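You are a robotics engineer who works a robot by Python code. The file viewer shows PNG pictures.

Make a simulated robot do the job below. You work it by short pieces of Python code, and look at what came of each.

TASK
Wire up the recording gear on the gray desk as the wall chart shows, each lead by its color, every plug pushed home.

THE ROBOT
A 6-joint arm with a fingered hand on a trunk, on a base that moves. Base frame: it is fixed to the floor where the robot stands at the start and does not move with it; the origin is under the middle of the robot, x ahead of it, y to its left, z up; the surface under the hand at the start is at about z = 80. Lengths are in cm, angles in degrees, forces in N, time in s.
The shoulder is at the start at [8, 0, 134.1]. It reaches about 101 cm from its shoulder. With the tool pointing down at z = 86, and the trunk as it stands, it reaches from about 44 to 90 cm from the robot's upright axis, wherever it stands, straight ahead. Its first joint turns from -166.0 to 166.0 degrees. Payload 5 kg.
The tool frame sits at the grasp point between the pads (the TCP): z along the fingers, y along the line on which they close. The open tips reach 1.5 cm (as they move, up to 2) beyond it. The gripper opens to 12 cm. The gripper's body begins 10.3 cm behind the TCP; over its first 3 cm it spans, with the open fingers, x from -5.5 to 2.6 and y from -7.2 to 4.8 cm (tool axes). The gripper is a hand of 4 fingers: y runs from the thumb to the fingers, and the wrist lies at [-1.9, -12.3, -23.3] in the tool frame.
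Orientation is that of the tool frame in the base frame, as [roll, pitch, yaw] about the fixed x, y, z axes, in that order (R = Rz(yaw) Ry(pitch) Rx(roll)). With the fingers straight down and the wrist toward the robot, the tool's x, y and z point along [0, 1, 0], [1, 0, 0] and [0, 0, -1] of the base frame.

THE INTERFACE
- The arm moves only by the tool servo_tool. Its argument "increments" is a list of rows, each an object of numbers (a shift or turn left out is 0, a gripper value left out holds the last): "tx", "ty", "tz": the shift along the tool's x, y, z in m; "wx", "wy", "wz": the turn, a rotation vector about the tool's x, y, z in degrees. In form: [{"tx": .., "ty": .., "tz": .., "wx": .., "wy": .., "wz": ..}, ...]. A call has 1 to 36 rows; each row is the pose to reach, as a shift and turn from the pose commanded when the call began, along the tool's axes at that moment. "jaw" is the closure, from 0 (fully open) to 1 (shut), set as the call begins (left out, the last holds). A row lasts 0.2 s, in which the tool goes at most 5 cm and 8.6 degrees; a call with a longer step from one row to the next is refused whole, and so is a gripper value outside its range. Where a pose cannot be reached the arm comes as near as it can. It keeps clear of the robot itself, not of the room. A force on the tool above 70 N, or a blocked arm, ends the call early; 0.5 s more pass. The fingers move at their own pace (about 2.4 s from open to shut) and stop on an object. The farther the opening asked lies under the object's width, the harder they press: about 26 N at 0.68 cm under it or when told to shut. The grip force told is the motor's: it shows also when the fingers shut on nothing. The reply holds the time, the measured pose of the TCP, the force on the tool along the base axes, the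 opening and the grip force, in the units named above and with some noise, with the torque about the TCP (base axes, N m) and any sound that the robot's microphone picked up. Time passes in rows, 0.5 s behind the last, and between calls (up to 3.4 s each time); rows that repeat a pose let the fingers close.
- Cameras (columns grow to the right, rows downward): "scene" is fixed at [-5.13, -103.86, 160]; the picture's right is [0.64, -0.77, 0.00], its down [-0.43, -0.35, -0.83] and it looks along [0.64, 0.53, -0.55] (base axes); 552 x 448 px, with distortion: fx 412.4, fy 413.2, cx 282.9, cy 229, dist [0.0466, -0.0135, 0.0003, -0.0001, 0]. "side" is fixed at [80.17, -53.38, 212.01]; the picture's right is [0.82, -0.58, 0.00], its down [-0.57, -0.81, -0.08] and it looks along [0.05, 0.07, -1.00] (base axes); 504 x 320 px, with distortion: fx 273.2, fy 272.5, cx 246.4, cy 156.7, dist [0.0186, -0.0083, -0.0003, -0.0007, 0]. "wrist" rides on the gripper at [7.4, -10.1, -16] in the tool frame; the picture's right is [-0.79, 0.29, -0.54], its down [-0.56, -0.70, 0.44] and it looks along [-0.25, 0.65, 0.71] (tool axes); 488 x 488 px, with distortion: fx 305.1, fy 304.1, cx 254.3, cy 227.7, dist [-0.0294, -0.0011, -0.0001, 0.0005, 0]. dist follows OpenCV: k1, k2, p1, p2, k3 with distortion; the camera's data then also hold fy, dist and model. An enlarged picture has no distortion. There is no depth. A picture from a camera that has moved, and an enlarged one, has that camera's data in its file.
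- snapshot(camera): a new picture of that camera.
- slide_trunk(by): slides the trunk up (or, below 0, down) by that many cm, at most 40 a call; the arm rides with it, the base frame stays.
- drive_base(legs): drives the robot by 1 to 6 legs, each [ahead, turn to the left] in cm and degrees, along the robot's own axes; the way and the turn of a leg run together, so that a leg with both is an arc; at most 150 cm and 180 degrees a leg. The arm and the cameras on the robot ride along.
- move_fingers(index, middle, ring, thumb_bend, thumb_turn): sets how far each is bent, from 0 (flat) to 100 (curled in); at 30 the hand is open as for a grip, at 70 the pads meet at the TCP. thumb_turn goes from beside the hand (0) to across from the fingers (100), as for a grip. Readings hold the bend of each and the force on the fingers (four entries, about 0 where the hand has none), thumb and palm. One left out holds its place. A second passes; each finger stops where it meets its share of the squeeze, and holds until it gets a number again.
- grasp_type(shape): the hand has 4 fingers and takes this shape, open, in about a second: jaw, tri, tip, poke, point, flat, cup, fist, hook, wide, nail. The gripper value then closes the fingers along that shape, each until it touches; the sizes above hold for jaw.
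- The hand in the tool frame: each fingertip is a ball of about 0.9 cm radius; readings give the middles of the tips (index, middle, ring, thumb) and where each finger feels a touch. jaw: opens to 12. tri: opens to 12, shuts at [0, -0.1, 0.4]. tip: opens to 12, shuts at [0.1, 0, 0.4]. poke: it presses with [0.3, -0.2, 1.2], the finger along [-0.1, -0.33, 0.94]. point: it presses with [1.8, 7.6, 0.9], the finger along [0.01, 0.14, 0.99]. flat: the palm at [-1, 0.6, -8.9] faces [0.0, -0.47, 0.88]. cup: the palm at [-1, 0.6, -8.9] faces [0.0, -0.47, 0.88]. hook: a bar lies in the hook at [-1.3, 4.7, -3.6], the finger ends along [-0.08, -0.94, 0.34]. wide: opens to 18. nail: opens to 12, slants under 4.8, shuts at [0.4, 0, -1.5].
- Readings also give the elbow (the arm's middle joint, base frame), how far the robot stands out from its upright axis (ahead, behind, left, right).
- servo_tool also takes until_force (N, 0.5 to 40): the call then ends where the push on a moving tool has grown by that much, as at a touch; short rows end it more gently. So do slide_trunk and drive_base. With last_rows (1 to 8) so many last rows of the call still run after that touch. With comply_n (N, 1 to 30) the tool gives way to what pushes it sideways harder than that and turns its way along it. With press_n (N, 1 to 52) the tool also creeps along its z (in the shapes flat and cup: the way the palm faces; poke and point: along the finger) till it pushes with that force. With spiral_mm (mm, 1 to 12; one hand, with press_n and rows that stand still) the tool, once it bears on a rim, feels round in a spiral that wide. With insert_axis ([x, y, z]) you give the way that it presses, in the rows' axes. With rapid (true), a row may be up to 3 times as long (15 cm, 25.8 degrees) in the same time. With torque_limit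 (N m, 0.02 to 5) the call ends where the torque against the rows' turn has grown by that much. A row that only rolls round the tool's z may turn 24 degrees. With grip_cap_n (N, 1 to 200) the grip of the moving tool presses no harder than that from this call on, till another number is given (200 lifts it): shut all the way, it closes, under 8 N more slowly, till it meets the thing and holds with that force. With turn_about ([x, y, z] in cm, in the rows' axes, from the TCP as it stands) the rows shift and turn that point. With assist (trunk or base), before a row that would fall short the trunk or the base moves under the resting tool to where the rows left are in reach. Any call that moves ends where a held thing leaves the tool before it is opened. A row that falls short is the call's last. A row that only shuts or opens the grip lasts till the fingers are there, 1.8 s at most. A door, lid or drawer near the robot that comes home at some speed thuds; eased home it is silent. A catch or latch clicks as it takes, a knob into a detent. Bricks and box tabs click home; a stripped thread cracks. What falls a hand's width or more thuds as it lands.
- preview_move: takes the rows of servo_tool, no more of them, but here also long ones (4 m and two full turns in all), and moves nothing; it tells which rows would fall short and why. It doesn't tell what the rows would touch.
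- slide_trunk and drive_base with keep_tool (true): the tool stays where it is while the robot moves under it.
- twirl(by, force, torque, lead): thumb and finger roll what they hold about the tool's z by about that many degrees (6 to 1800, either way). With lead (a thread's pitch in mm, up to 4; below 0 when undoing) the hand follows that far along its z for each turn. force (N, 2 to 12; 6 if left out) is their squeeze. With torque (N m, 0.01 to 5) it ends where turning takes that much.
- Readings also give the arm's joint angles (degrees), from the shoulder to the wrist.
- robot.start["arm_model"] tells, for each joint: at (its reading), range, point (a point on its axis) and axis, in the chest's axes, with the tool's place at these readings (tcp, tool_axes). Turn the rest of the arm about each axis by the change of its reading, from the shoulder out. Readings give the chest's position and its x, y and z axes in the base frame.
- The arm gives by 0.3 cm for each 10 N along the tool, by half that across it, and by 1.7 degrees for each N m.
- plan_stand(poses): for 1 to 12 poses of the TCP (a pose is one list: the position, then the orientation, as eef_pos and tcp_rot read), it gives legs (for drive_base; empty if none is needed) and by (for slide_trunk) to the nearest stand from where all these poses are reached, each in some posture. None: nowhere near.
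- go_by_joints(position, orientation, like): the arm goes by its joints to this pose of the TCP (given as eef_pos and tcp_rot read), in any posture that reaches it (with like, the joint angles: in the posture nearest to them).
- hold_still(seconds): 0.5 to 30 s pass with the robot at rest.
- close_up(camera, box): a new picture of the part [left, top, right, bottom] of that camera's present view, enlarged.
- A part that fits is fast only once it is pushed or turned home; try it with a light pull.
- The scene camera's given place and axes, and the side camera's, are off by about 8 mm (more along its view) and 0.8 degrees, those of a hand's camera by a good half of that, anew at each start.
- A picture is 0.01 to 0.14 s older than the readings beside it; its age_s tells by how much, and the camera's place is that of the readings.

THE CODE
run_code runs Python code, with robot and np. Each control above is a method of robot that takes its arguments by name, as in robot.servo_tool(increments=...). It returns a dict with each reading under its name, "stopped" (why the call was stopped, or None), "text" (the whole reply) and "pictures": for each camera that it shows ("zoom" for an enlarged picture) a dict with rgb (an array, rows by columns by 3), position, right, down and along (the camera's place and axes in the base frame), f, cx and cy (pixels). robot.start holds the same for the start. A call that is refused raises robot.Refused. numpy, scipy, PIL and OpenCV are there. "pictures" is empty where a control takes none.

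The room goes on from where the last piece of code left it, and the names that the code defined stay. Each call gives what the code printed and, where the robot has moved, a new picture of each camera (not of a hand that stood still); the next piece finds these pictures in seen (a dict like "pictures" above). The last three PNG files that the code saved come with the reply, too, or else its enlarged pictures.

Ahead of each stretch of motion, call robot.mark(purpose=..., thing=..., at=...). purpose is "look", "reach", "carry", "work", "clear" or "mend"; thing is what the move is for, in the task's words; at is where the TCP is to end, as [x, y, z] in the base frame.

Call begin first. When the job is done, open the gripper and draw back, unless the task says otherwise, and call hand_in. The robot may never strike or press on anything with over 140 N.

Request:
begin()

```text
The code runs in /workdir/runs/start0.
time_s: 0.0
eef_pos: [59.46, -39.68, 114.2]
tcp_rot: [-180.0, 0.0, 89.9]
ft_force: [-0.5, -0.3, 0.3]
wrist_torque: [-0.03, -0.02, 0.02]
gripper_width: 11.93
gripper_force: 0.0
shape: jaw
bend: [30.0, 30.0, 30.0, 30.0, 97.0]
finger forces: [0.0, 0.0, 0.0, 0.0, 0.0, 0.0]
fingertips: [[0.77, 6.82, 0.36], [-1.43, 6.92, 0.46], [-3.61, 6.9, 0.04], [0.0, -6.91, 0.26]]
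joint angles: [46.6, 51.8, 0.0, 93.1, 28.7, -114.5, -27.4]
elbow: [31.76, -25.14, 112.04]
trunk travel left (down, up): [-62.0, 22.0]
robot x, y, heading: [-0.1, -0.06, -0.3]
stands out: [68.7, 29.6, 33.8, 46.9]
chest position: [0.02, 0.09, 134.16]
chest axes: [[1.0, 0.0, -0.0001], [0.0, 1.0, 0.0002], [0.0001, -0.0002, 1.0]]
at 0 s; pictures: scene, wrist, side
```

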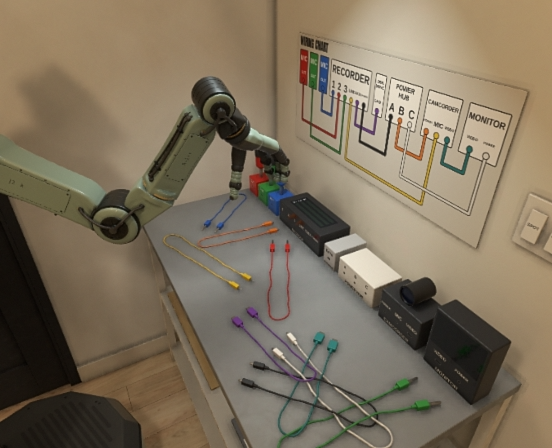

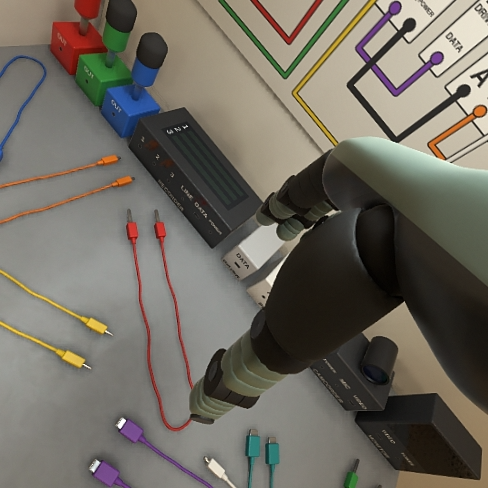

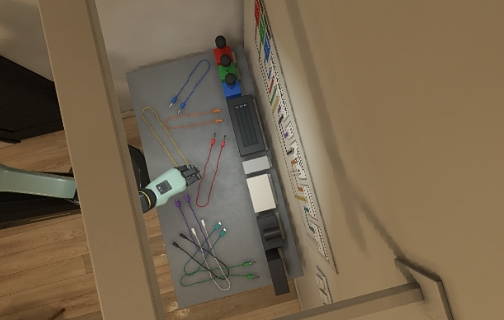

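```python
import numpy as np, cv2
from PIL import Image
print(robot.start.keys())
print(robot.start['arm_model'])
for k,v in robot.start['pictures'].items():
    print(k,{a:b for a,b in v.items() if a!='rgb'})
def save(name,pic,s=1):
    im=pic['rgb'] if isinstance(pic,dict) else pic
    if s!=1: im=cv2.resize(im,None,fx=s,fy=s,interpolation=cv2.INTER_CUBIC)
    Image.fromarray(im).save(name)
r=robot.close_up(camera='scene',box=[285,20,415,160]); 
print(r['text']); print({a:b for a,b in r['pictures']['zoom'].items() if a!='rgb'}, r['pictures']['zoom']['rgb'].shape)
save('a.png',r['pictures']['zoom'])
r=robot.close_up(camera='scene',box=[360,60,540,255]); save('b.png',r['pictures']['zoom'])
r=robot.close_up(camera='scene',box=[285,20,540,255]); save('c.png',r['pictures']['zoom'])
```

```text
dict_keys(['stopped', 'text', 'time_s', 'eef_pos', 'tcp_rot', 'ft_force', 'wrist_torque', 'gripper_width', 'gripper_force', 'shape', 'bend', 'finger forces', 'fingertips', 'joint angles', 'elbow', 'trunk travel left (down, up)', 'robot x, y, heading', 'stands out', 'chest position', 'chest axes', 'pictures', 'arm_model'])
{'at': [46.63, 51.77, 0.0, 93.07, 28.72, -114.52, -27.41], 'range': [[-164.0, 164.0], [-66.0, 124.0], [0.0, 0.0], [2.0, 147.0], [-164.0, 164.0], [-115.0, 115.0], [-172.0, 172.0]], 'point': [[7.99, 0.02, 10.51], [7.99, 0.02, 0.01], [14.58, -6.95, -7.55], [31.6, -24.97, -22.14], [38.07, -31.82, -15.47], [47.21, -41.49, 3.42], [51.42, -41.5, -2.17]], 'axis': [[0.0001, -0.0002, -1.0], [-0.7269, -0.6867, 0.0], [0.0, 0.0, 0.0], [-0.7269, -0.6867, 0.0], [0.3954, -0.4184, 0.8177], [-0.3677, -0.8879, -0.2766], [0.6018, -0.0005, -0.7987]], 'slides': [False, False, False, False, False, False, False], 'tcp': [59.5, -39.56, -19.88], 'tool_axes': [[0.0001, 1.0, -0.0005], [1.0, -0.0001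, 0.0], [0.0, -0.0005, -1.0]]}
scene {'position': array([  -5.13, -103.86,  160.  ]), 'right': array([ 0.636 , -0.7717,  0.    ]), 'down': array([-0.4254, -0.3506, -0.8344]), 'along': array([ 0.6439,  0.5306, -0.5512]), 'f': 412.4, 'cx': 282.9, 'cy': 229.0, 'fy': 413.2, 'dist': array([ 0.0466, -0.0135,  0.0003, -0.0001,  0.    ]), 'model': 'radial', 'age_s': 0.055}
wrist {'position': array([ 49.31, -32.28, 130.31]), 'right': array([ 0.2873, -0.7894,  0.5424]), 'down': array([-0.7014, -0.5591, -0.4422]), 'along': array([ 0.6524, -0.2534, -0.7144]), 'f': 305.1, 'cx': 254.3, 'cy': 227.7, 'fy': 304.1, 'dist': array([-0.0294, -0.0011, -0.0001,  0.0005,  0.    ]), 'model': 'radial', 'age_s': 0.027}
side {'position': array([ 80.17, -53.38, 212.01]), 'right': array([ 0.8169, -0.5767,  0.    ]), 'down': array([-0.5748, -0.8142, -0.0818]), 'along': array([ 0.0472,  0.0668, -0.9966]), 'f': 273.2, 'cx': 246.4, 'cy': 156.7, 'fy': 272.5, 'dist': array([ 0.0186, -0.0083, -0.0003, -0.0007,  0.    ]), 'model': 'radial', 'age_s': 0.035}
3.26 times; it has an f, cx and cy of its own
{'position': array([  -5.13, -103.86,  160.  ]), 'right': array([ 0.636 , -0.7717,  0.    ]), 'down': array([-0.4254, -0.3506, -0.8344]), 'along': array([ 0.6439,  0.5306, -0.5512]), 'f': 1342.9, 'cx': 58.6, 'cy': 672.2, 'age_s': 0.055} (449, 552, 3)
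at 0 s; pictures: a.png, b.png, c.png
```

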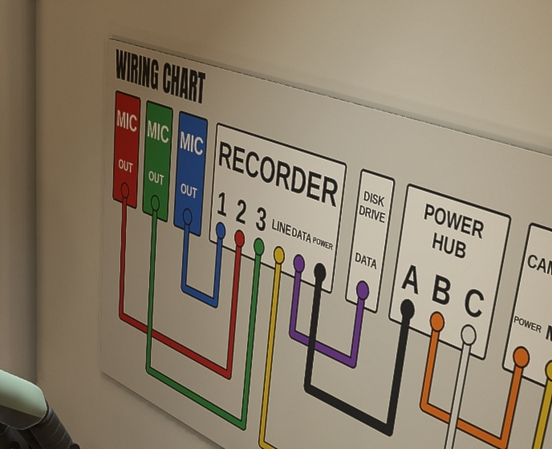

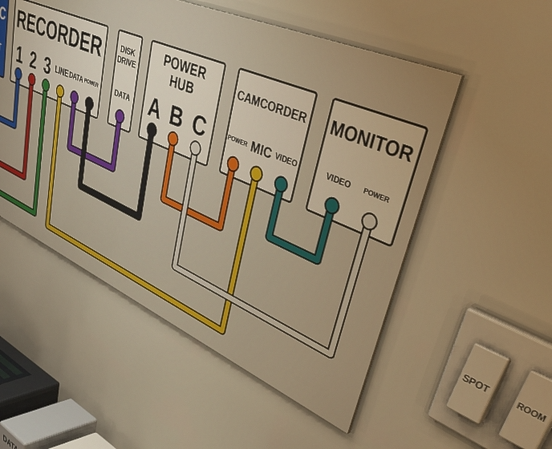

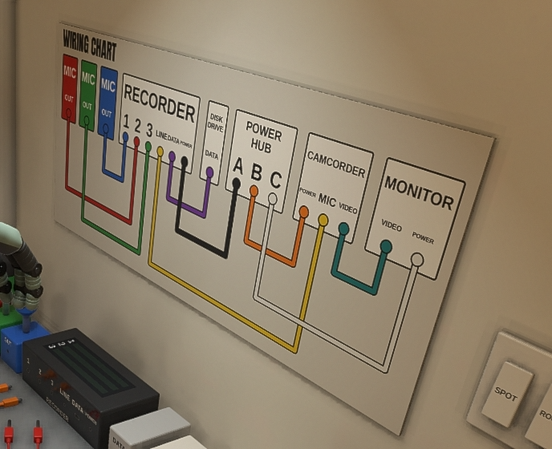

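```python
def cu(cam,box,name=None,s=1):
    r=robot.close_up(camera=cam,box=box); p=r['pictures']['zoom']
    if name: save(name,p,s)
    return p
Z={}
Z['s1']=cu('scene',[240,160,350,260],'a.png',2)
Z['s2']=cu('scene',[310,225,420,325],'b.png',2)
Z['s3']=cu('scene',[370,270,510,410],'c.png',2)
```

```text
at 0 s; pictures: a.png, b.png, c.png
```

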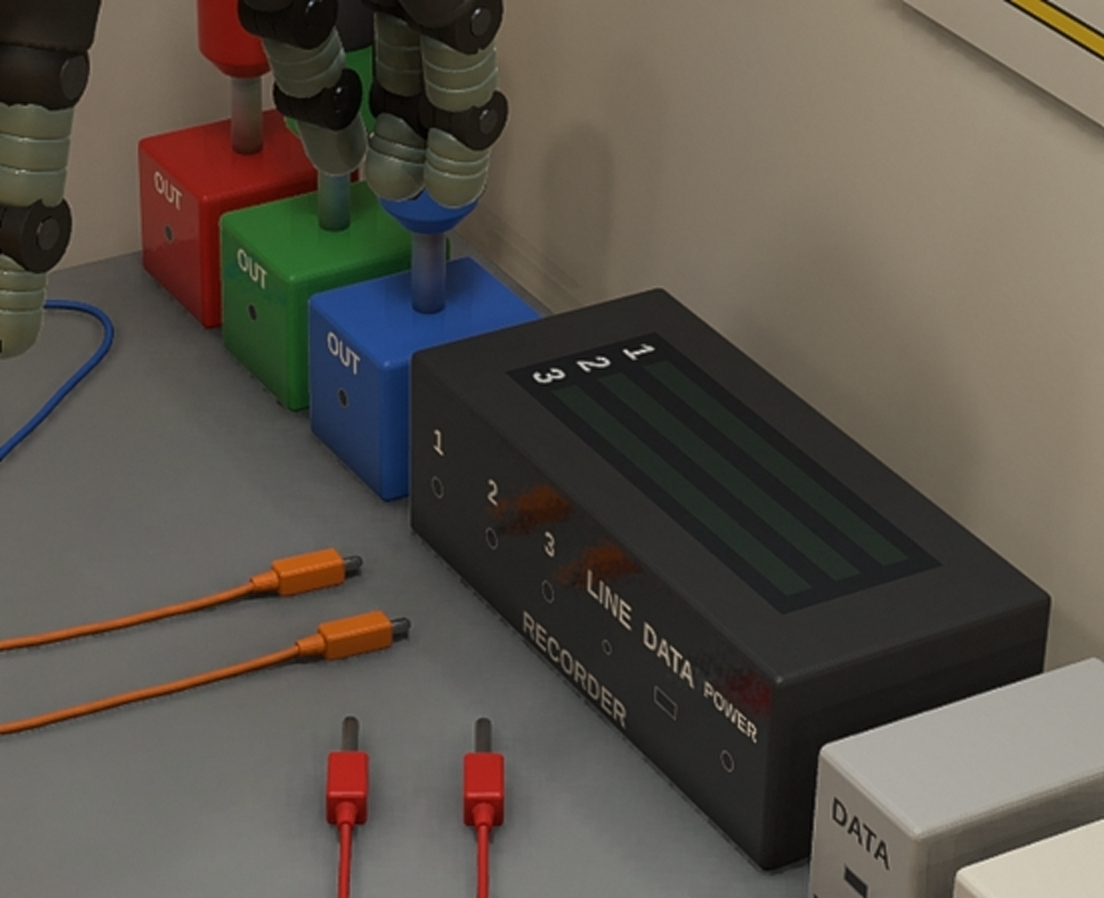

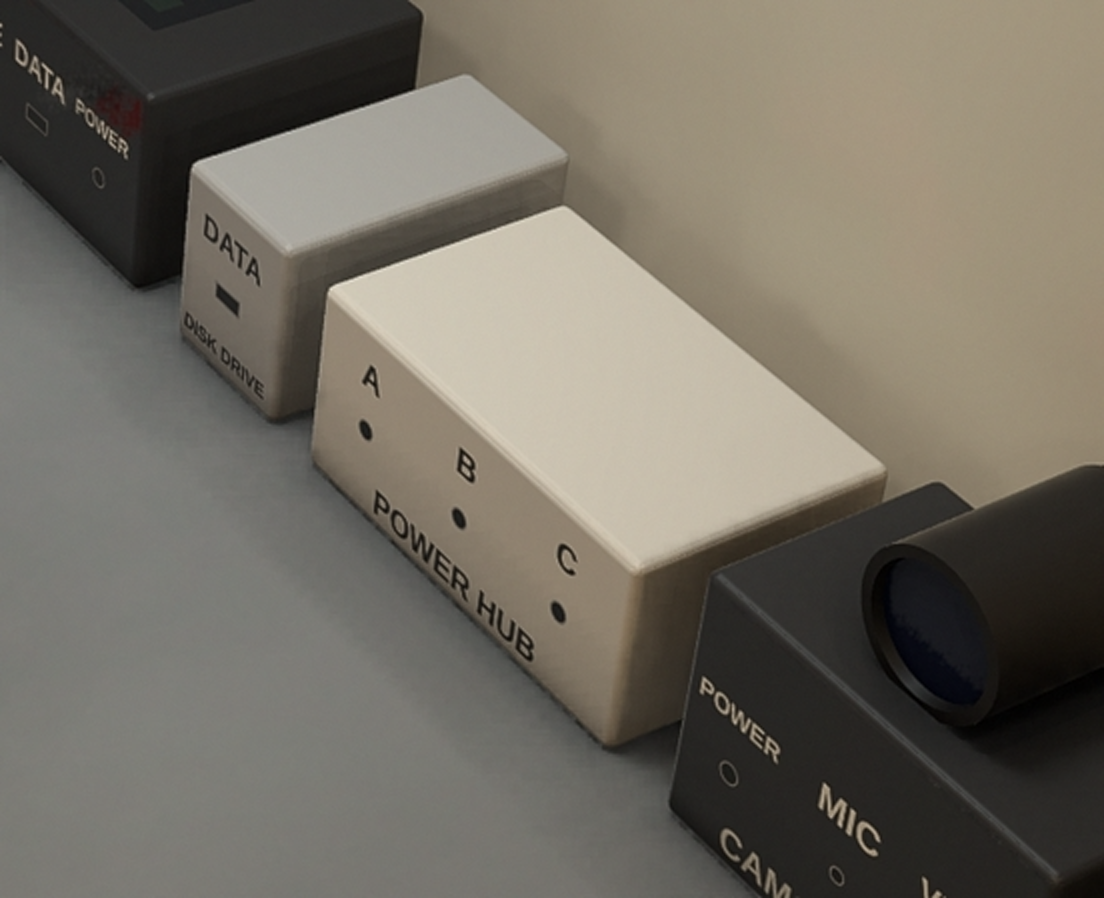

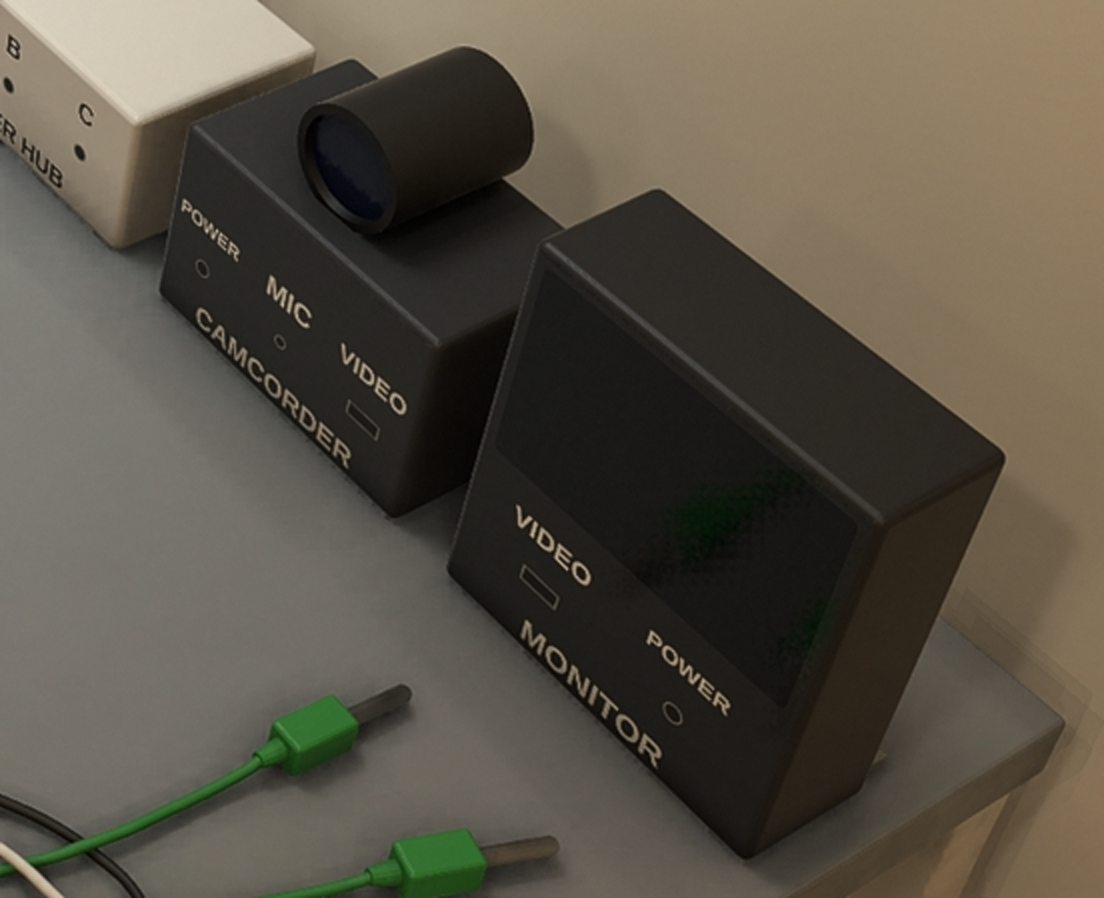

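```python
Z['s4']=cu('scene',[220,295,350,400],'a.png',2)
Z['s5']=cu('scene',[290,330,450,448],'b.png',2)
Z['s6']=cu('scene',[160,185,300,300],'c.png',2)
```

```text
at 0 s; pictures: a.png, b.png, c.png
```

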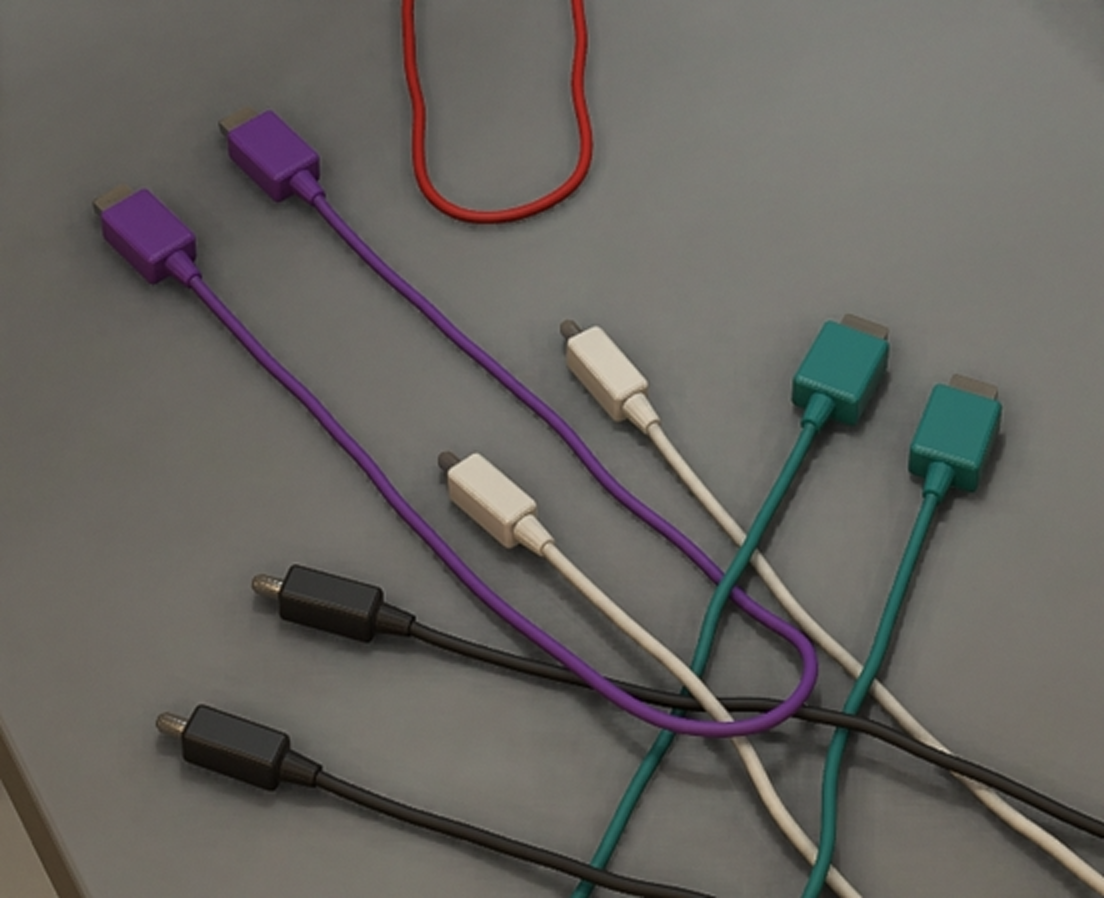

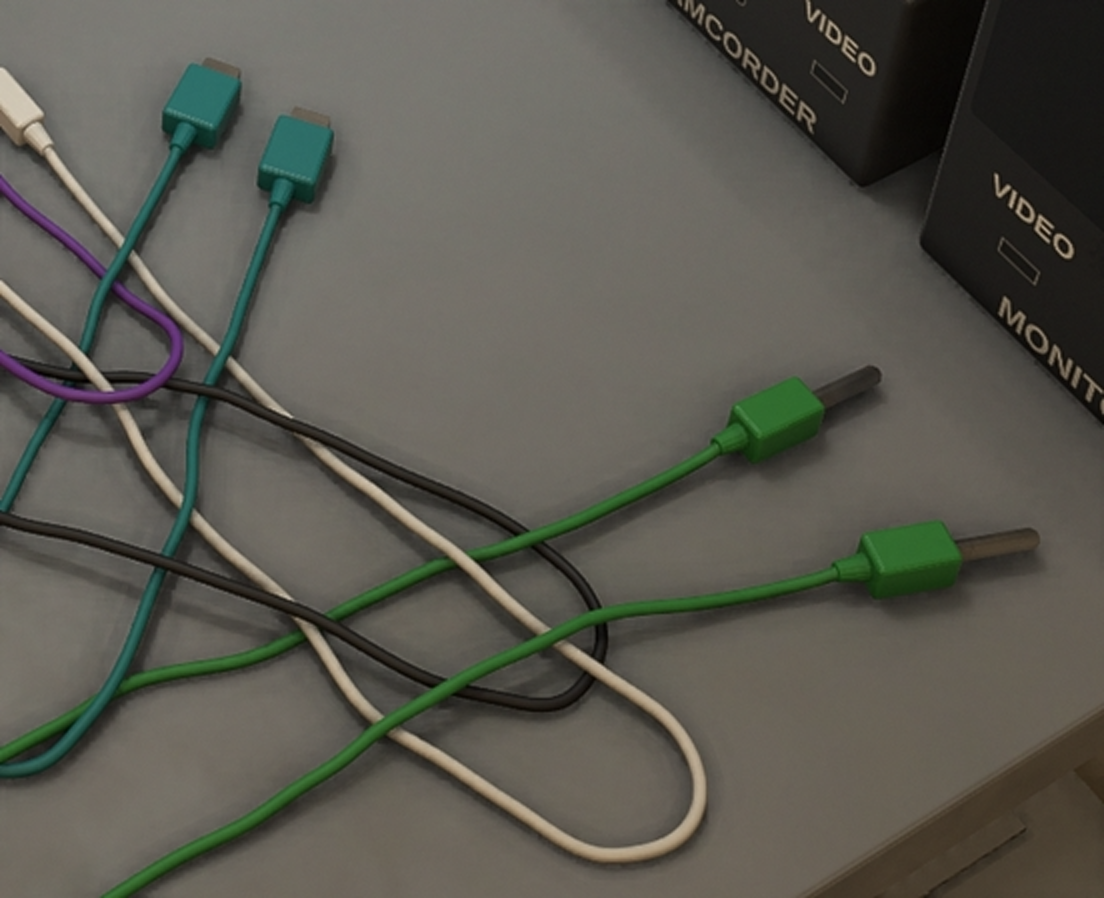

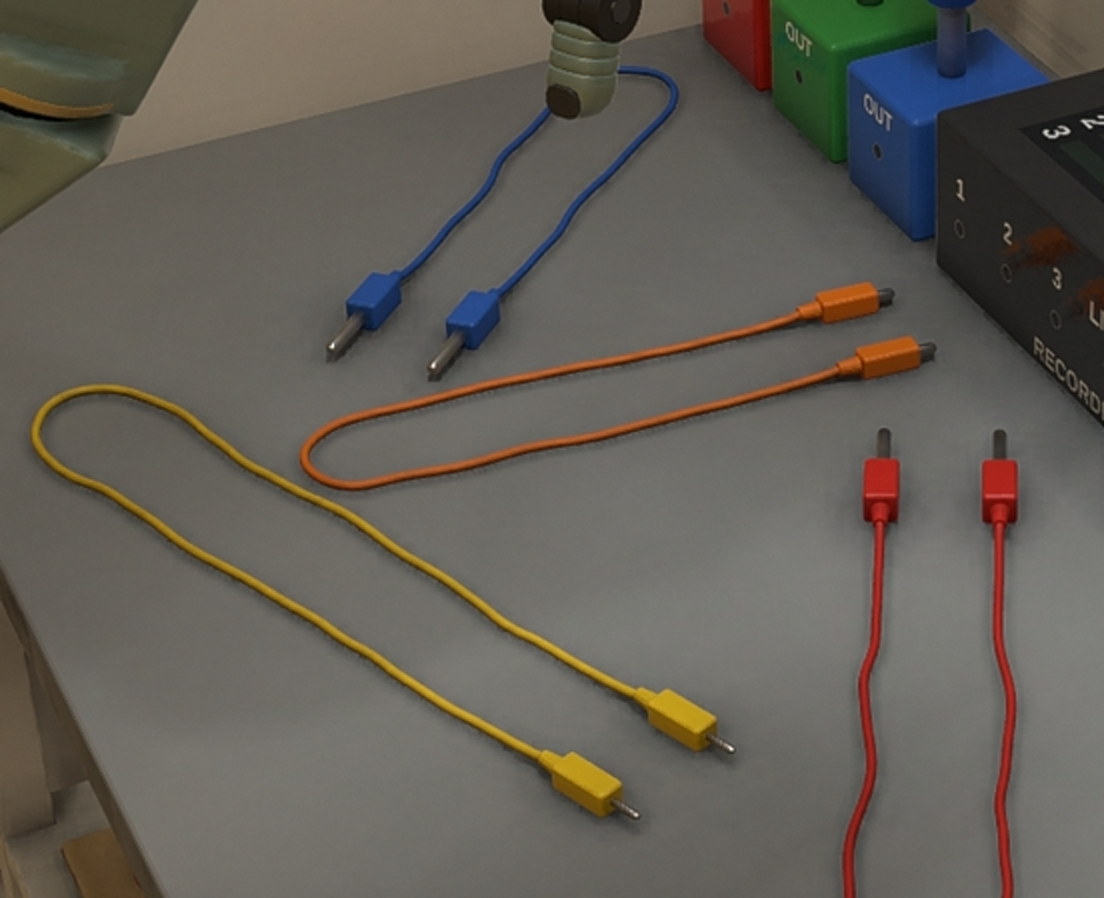

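```python
Z['t1']=cu('side',[120,25,280,135],'a.png',2)
Z['t2']=cu('side',[140,110,300,215],'b.png',2)
Z['t3']=cu('side',[150,190,320,315],'c.png',2)
```

```text
at 0 s; pictures: a.png, b.png, c.png
```

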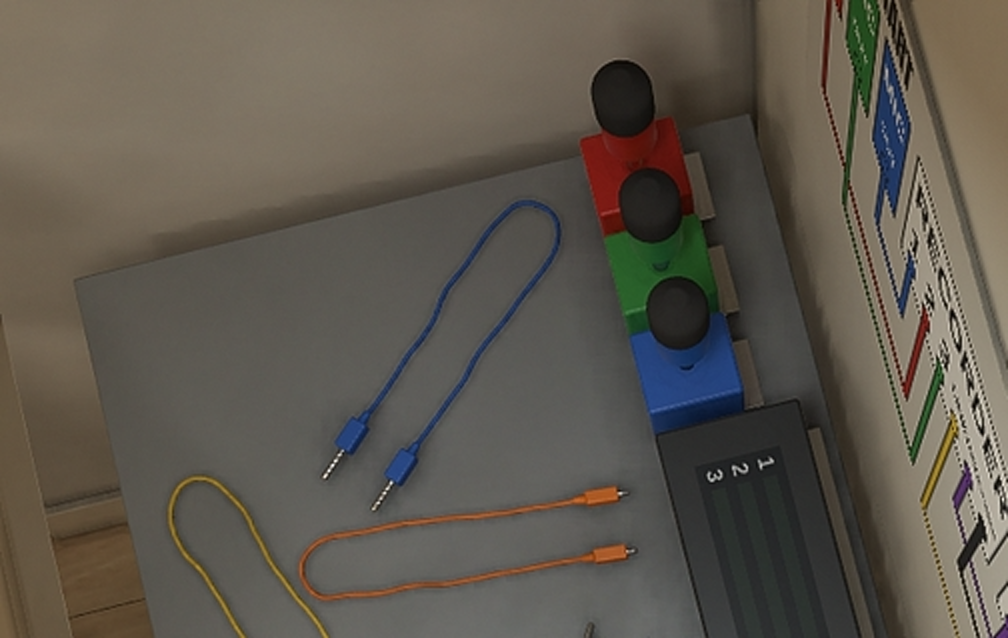

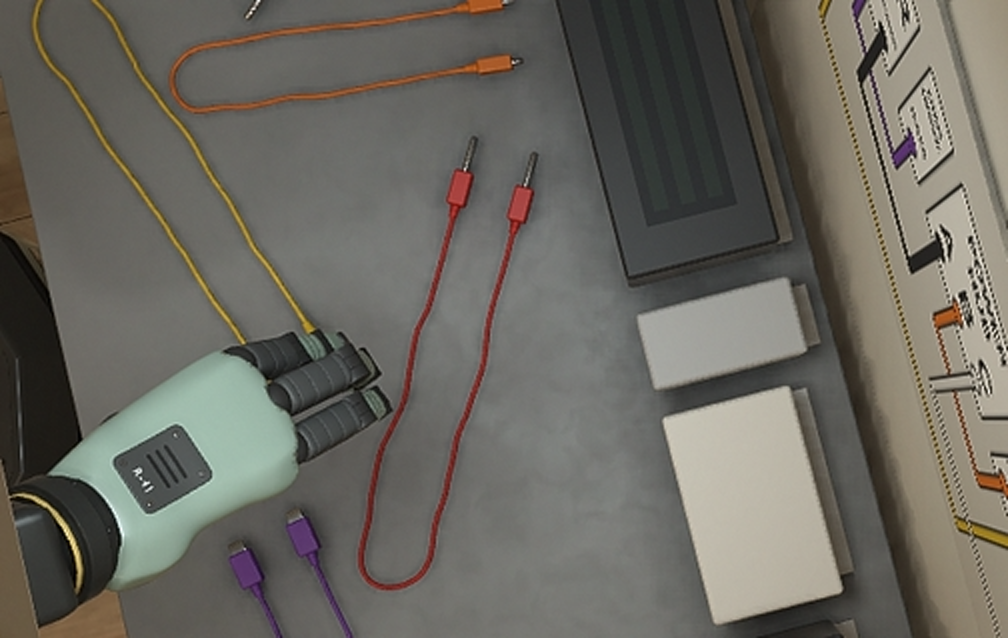

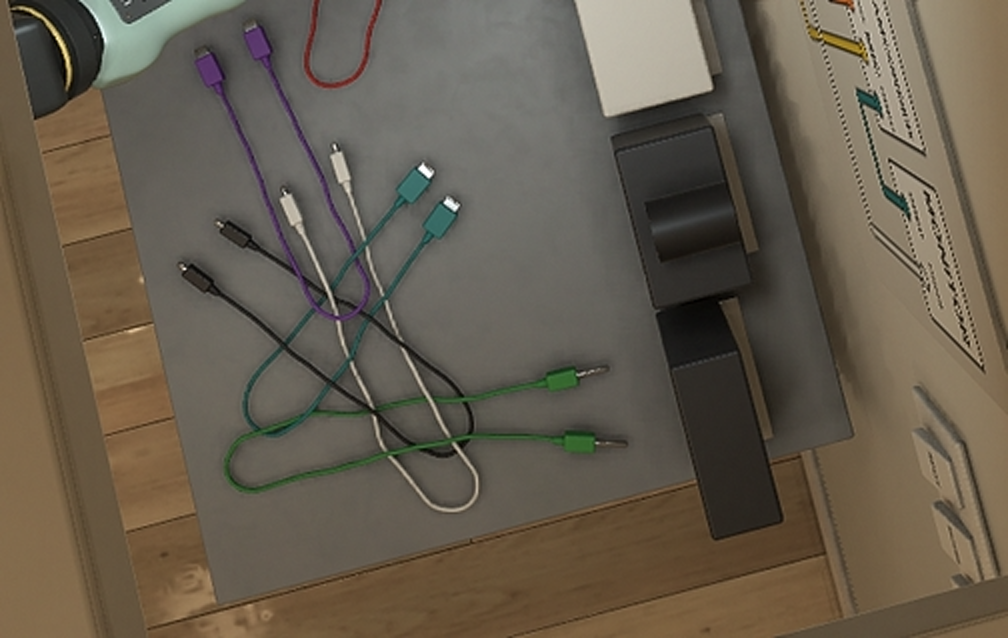

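```python
Z['w1']=cu('wrist',[40,0,170,150],'a.png',2)
Z['w2']=cu('wrist',[110,110,280,300],'b.png',2)
Z['w3']=cu('wrist',[300,330,488,488],'c.png',2)
```

```text
at 0 s; pictures: a.png, b.png, c.png
```

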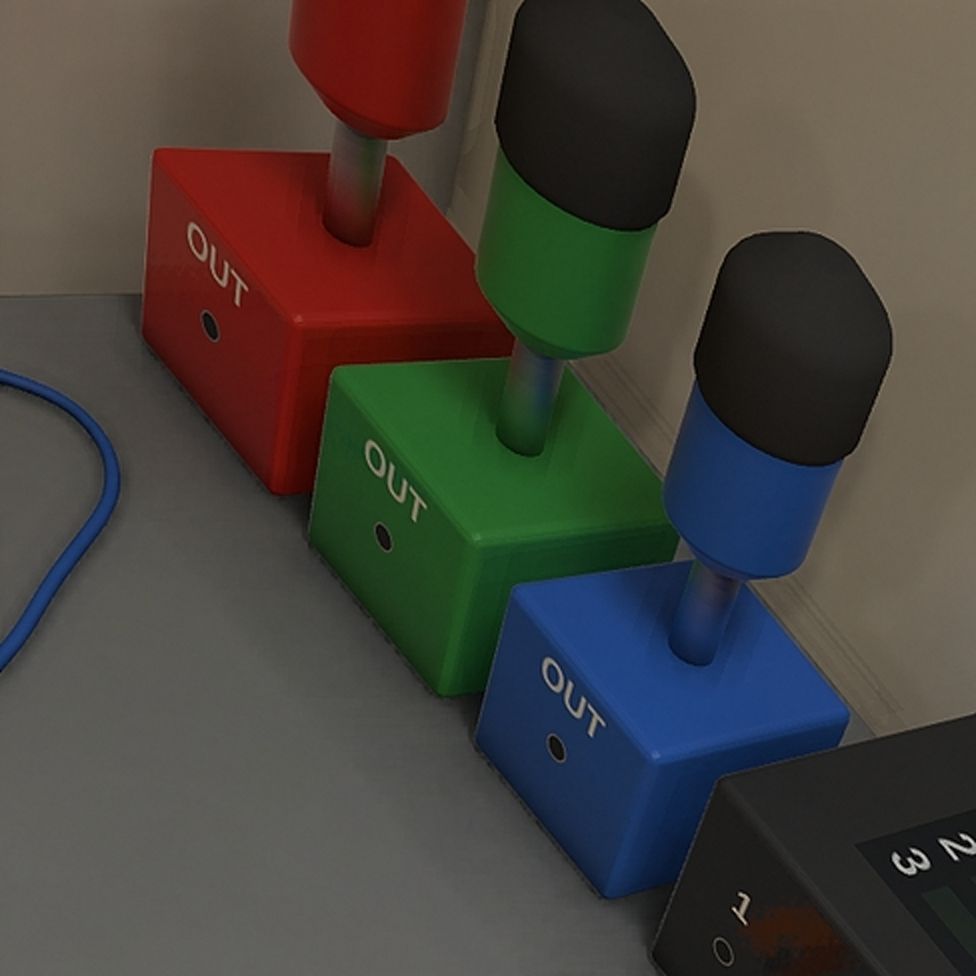

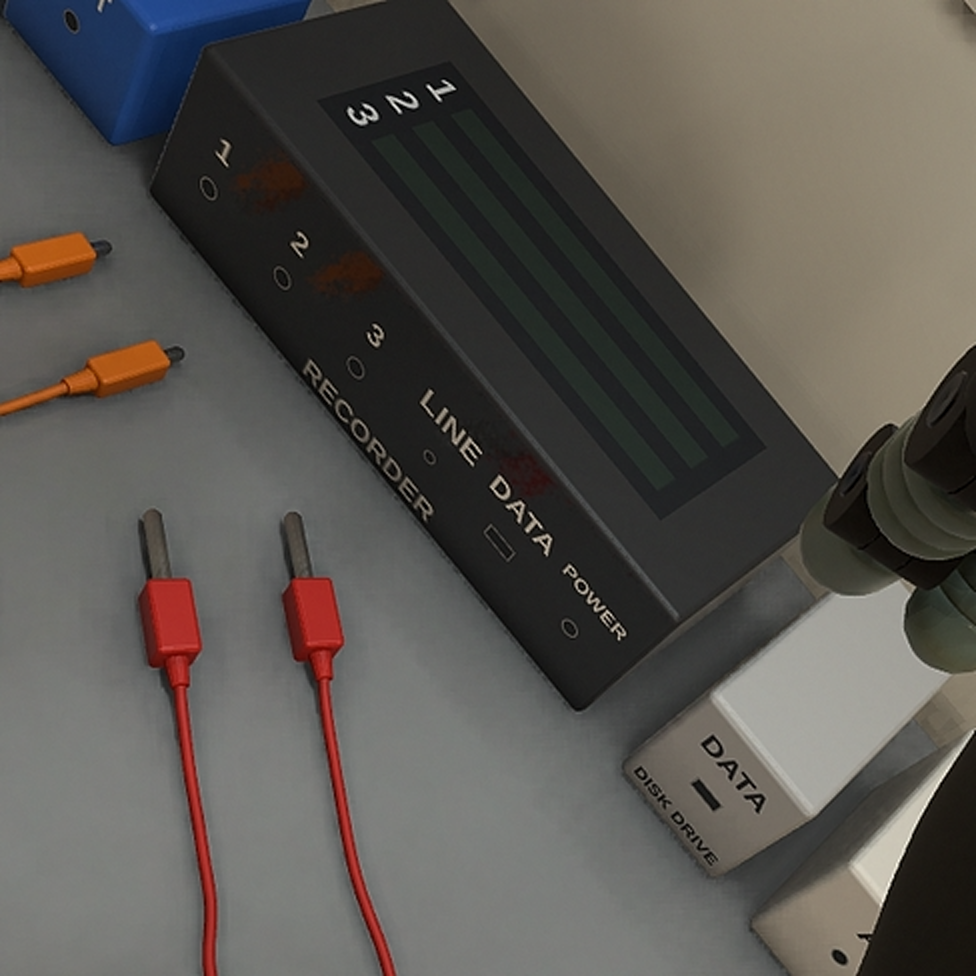

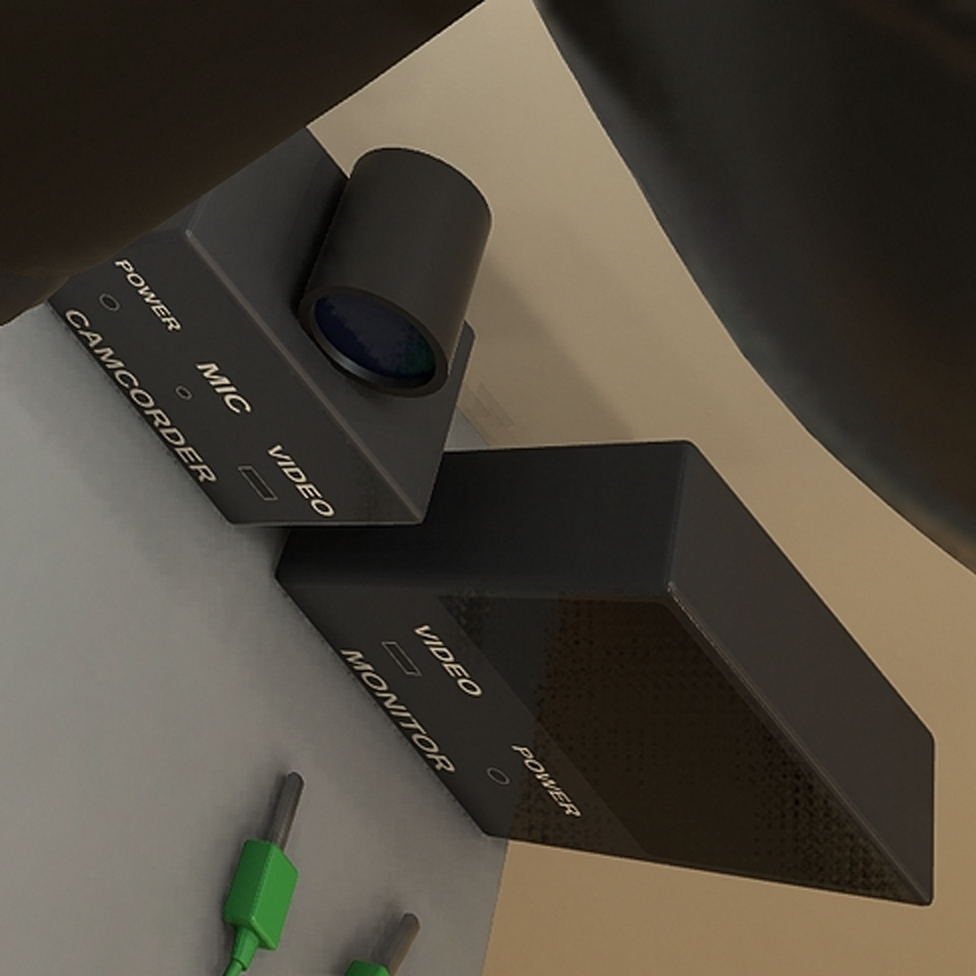

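```python
from scipy.spatial.transform import Rotation as Rot
from scipy.optimize import least_squares
np.set_printoptions(precision=2,suppress=True,linewidth=160)
def camR(p): return np.array([p['right'],p['down'],p['along']])  # world->cam
def ray(p,uv,s=1):
    u=(uv[0]+.5)/s-.5; v=(uv[1]+.5)/s-.5
    if 'dist' in p:
        K=np.array([[p['f'],0,p['cx']],[0,p.get('fy',p['f']),p['cy']],[0,0,1]])
        x,y=cv2.undistortPoints(np.array([[[u,v]]],float),K,np.array(p['dist'])).ravel()
    else:
        x=(u-p['cx'])/p['f']; y=(v-p['cy'])/p.get('fy',p['f'])
    d=camR(p).T@np.array([x,y,1.]); return np.array(p['position'],float),d/np.linalg.norm(d)
def tri(rays):
    A=np.zeros((3,3));b=np.zeros(3)
    for o,d in rays:
        M=np.eye(3)-np.outer(d,d);A+=M;b+=M@o
    X=np.linalg.solve(A,b)
    return X,[float(np.linalg.norm(np.cross(X-o,d))) for o,d in rays]
def onz(r,z):
    o,d=r; return o+d*(z-o[2])/d[2]
obs={'mR':[('s1',169,234),('w1',210,326)],'mG':[('s1',252,312),('w1',383,537)],'mB':[('s1',343,398),('w1',556,748)],
'r1':[('s1',437,487),('w2',208,188)],'r2':[('s1',491,538),('w2',281,278)],'r3':[('s1',547,591),('w2',355,367)],
'rL':[('s1',606,647),('w2',429,457)],'rD':[('s1',665,703),('w2',499,543)],'rP':[('s1',727,761),('w2',570,629)],
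'dD':[('s2',227,299),('w2',706,795)],'hA':[('s2',365,430),('w2',839,957)],
'cP':[('s3',202,268),('w3',109,301)],'cM':[('s3',279,342),('w3',182,393)],'cV':[('s3',362,420),('w3',257,483)],
'oV':[('s3',539,587),('w3',401,658)],'oP':[('s3',672,713),('w3',497,776)],
'red1tip':[('s1',350,718),('w2',152,510),('t2',474,137)],'red2tip':[('s1',483,719),('w2',291,513),('t2',533,153)],
'or1tip':[('s1',361,563),('w2',111,246),('t1',629,493)],'or2tip':[('s1',410,627),('w2',184,353),('t1',636,551)],
'gr1tip':[('s3',411,691),('w3',296,774),('t3',608,369)],'gr2tip':[('s3',558,845),('w3',412,915),('t3',627,443)],
}
for k,v in obs.items():
    X,e=tri([ray(Z[a],(u,w),2) for a,u,w in v]); print(k,X,np.round(e,2))
for k,(a,u,v) in dict(c1=('t1',75,281),c2=('t1',750,115),c3=('t3',218,602),c4=('t3',853,436)).items():
    print(k,onz(ray(Z[a],(u,v),2),80))
```

```text
mR [109.02   7.61  76.89] [0.36 0.36]
mG [104.25  -2.13  78.08] [0.32 0.32]
mB [100.05 -11.28  78.82] [0.27 0.27]
r1 [ 96.16 -19.84  79.49] [0.23 0.23]
r2 [ 94.17 -24.33  79.76] [0.22 0.22]
r3 [ 92.22 -28.77  80.05] [0.18 0.18]
rL [ 90.29 -33.19  80.29] [0.15 0.15]
rD [ 88.49 -37.36  80.49] [0.14 0.14]
rP [ 86.7  -41.52  80.71] [0.12 0.12]
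dD [ 83.36 -49.45  81.01] [0.09 0.09]
hA [ 80.16 -57.13  81.24] [0.05 0.05]
cP [ 73.19 -74.13  81.68] [0.04 0.04]
cM [ 71.38 -78.46  81.74] [0.04 0.04]
cV [ 69.64 -82.8   81.85] [0.07 0.07]
oV [ 66.27 -91.17  82.  ] [0.11 0.11]
oP [ 64.01 -96.77  82.06] [0.12 0.12]
red1tip [ 81.49 -26.5   79.17] [1.1  0.32 0.92]
red2tip [ 84.67 -30.39  79.16] [1.13 0.32 0.99]
or1tip [ 90.63 -19.1   78.83] [1.23 0.47 1.  ]
or2tip [ 88.28 -23.66  78.82] [1.23 0.42 1.08]
gr1tip [ 61.31 -88.44  79.24] [0.55 0.26 0.72]
gr2tip [ 58.77 -94.9   79.27] [0.52 0.35 0.75]
c1 [61.59 23.79 80.  ]
c2 [117.3    2.52  80.  ]
c3 [ 20.48 -83.9   80.  ]
c4 [  76.07 -105.31   80.  ]
at 0 s; pictures: none, as the robot has not moved
```

```python
Z['s7']=cu('scene',[0,230,270,448],'a.png',2)
Z['t4']=cu('side',[0,60,200,300],'b.png',2)
Z['s8']=cu('scene',[170,70,310,210],'c.png',2)
r=robot.snapshot(camera='wrist'); print(r.keys(), r['text']); 
for i in range(4):
    p=robot.snapshot(camera='wrist')['pictures']['wrist']; print(p['position'],p['along']*100,p['right']*100)
```

```text
dict_keys(['stopped', 'text', 'taken', 'pictures']) taken
[ 49.31 -32.28 130.31] [ 65.24 -25.34 -71.44] [ 28.73 -78.94  54.24]
[ 49.31 -32.28 130.31] [ 65.24 -25.34 -71.44] [ 28.73 -78.94  54.24]
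[ 49.31 -32.28 130.31] [ 65.24 -25.34 -71.44] [ 28.73 -78.94  54.24]
[ 49.31 -32.28 130.31] [ 65.24 -25.34 -71.44] [ 28.73 -78.94  54.24]
at 0 s; pictures: a.png, b.png, c.png
```

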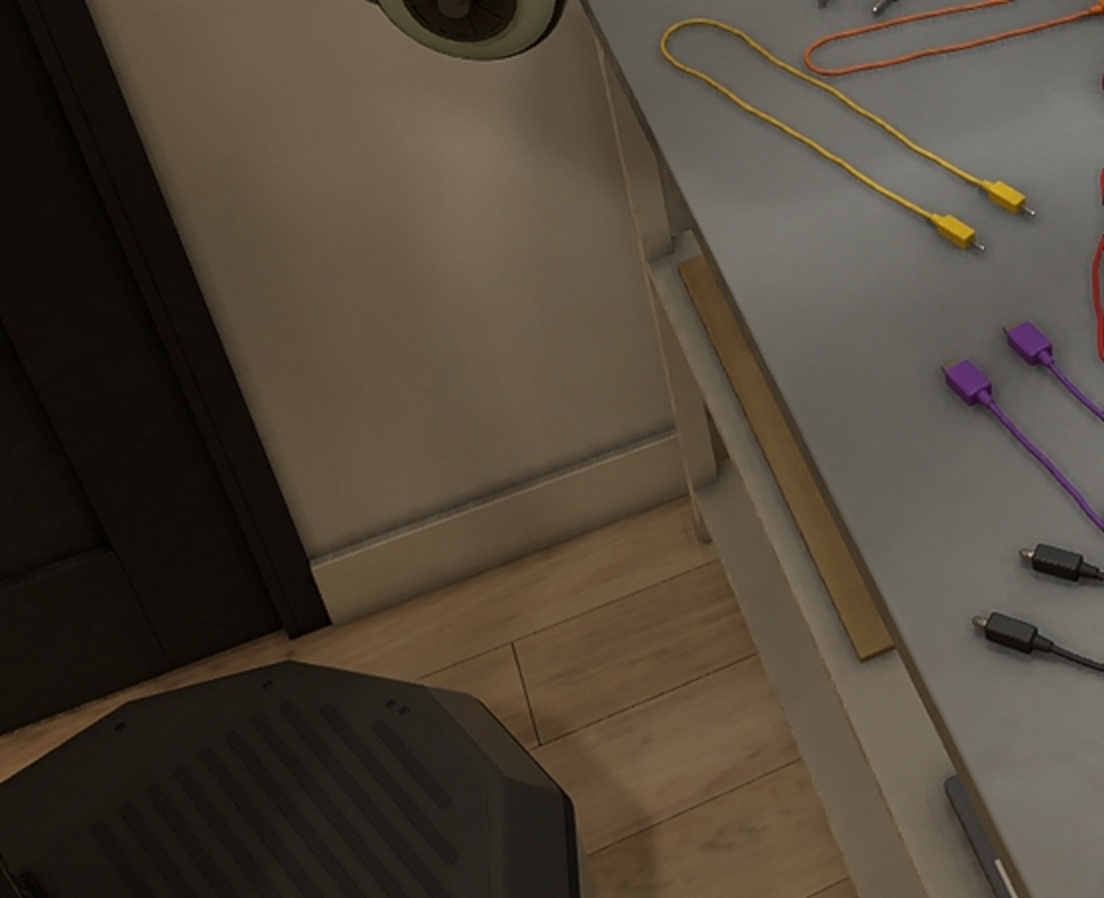

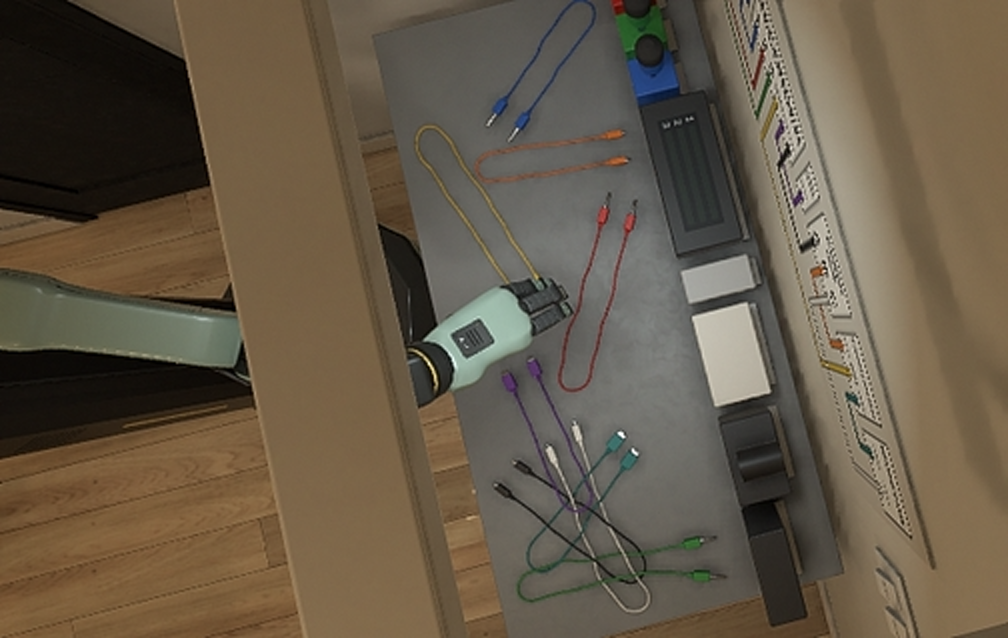

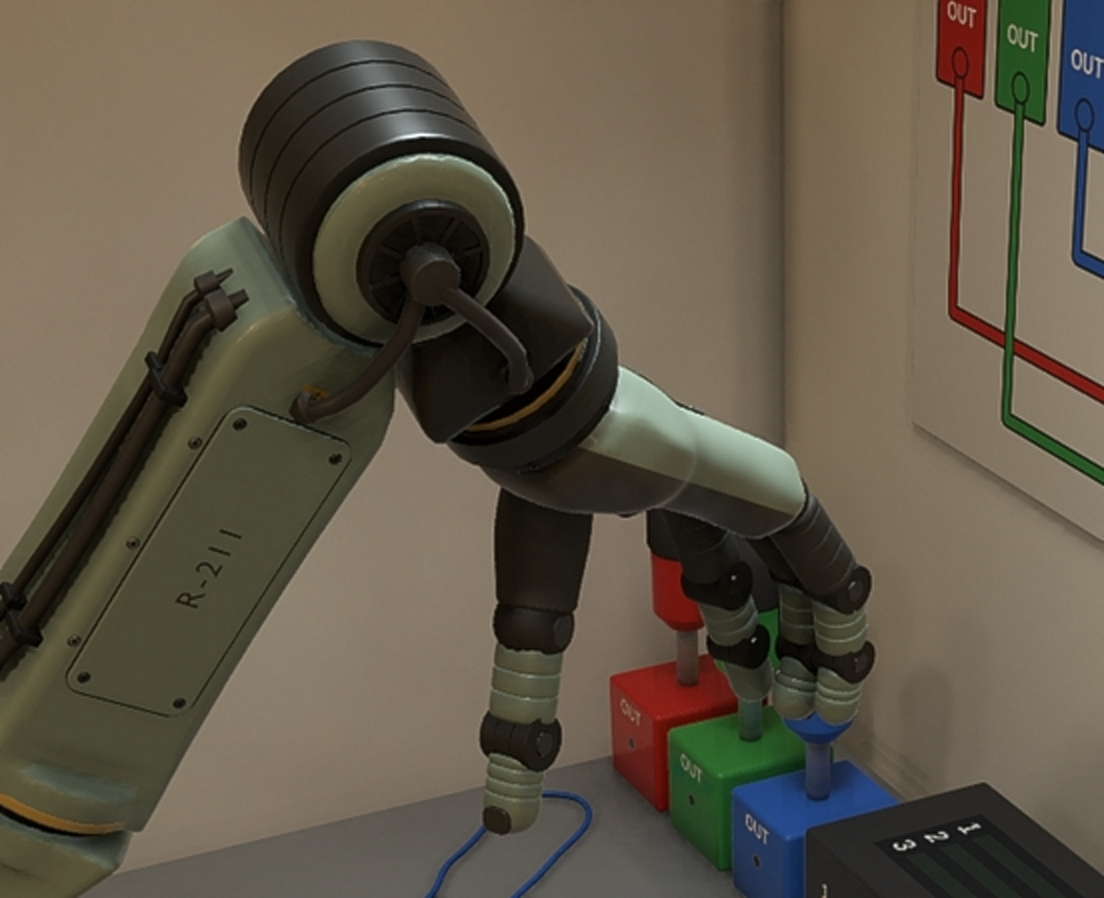

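```python
W0=robot.start['pictures']['wrist']
Z['w4']=cu('wrist',[0,270,170,440],'a.png',2)
Z['w5']=cu('wrist',[70,380,300,488],'b.png',2)
Z['t5']=cu('side',[160,185,240,255],'c.png',2)
```

```text
at 0 s; pictures: a.png, b.png, c.png
```

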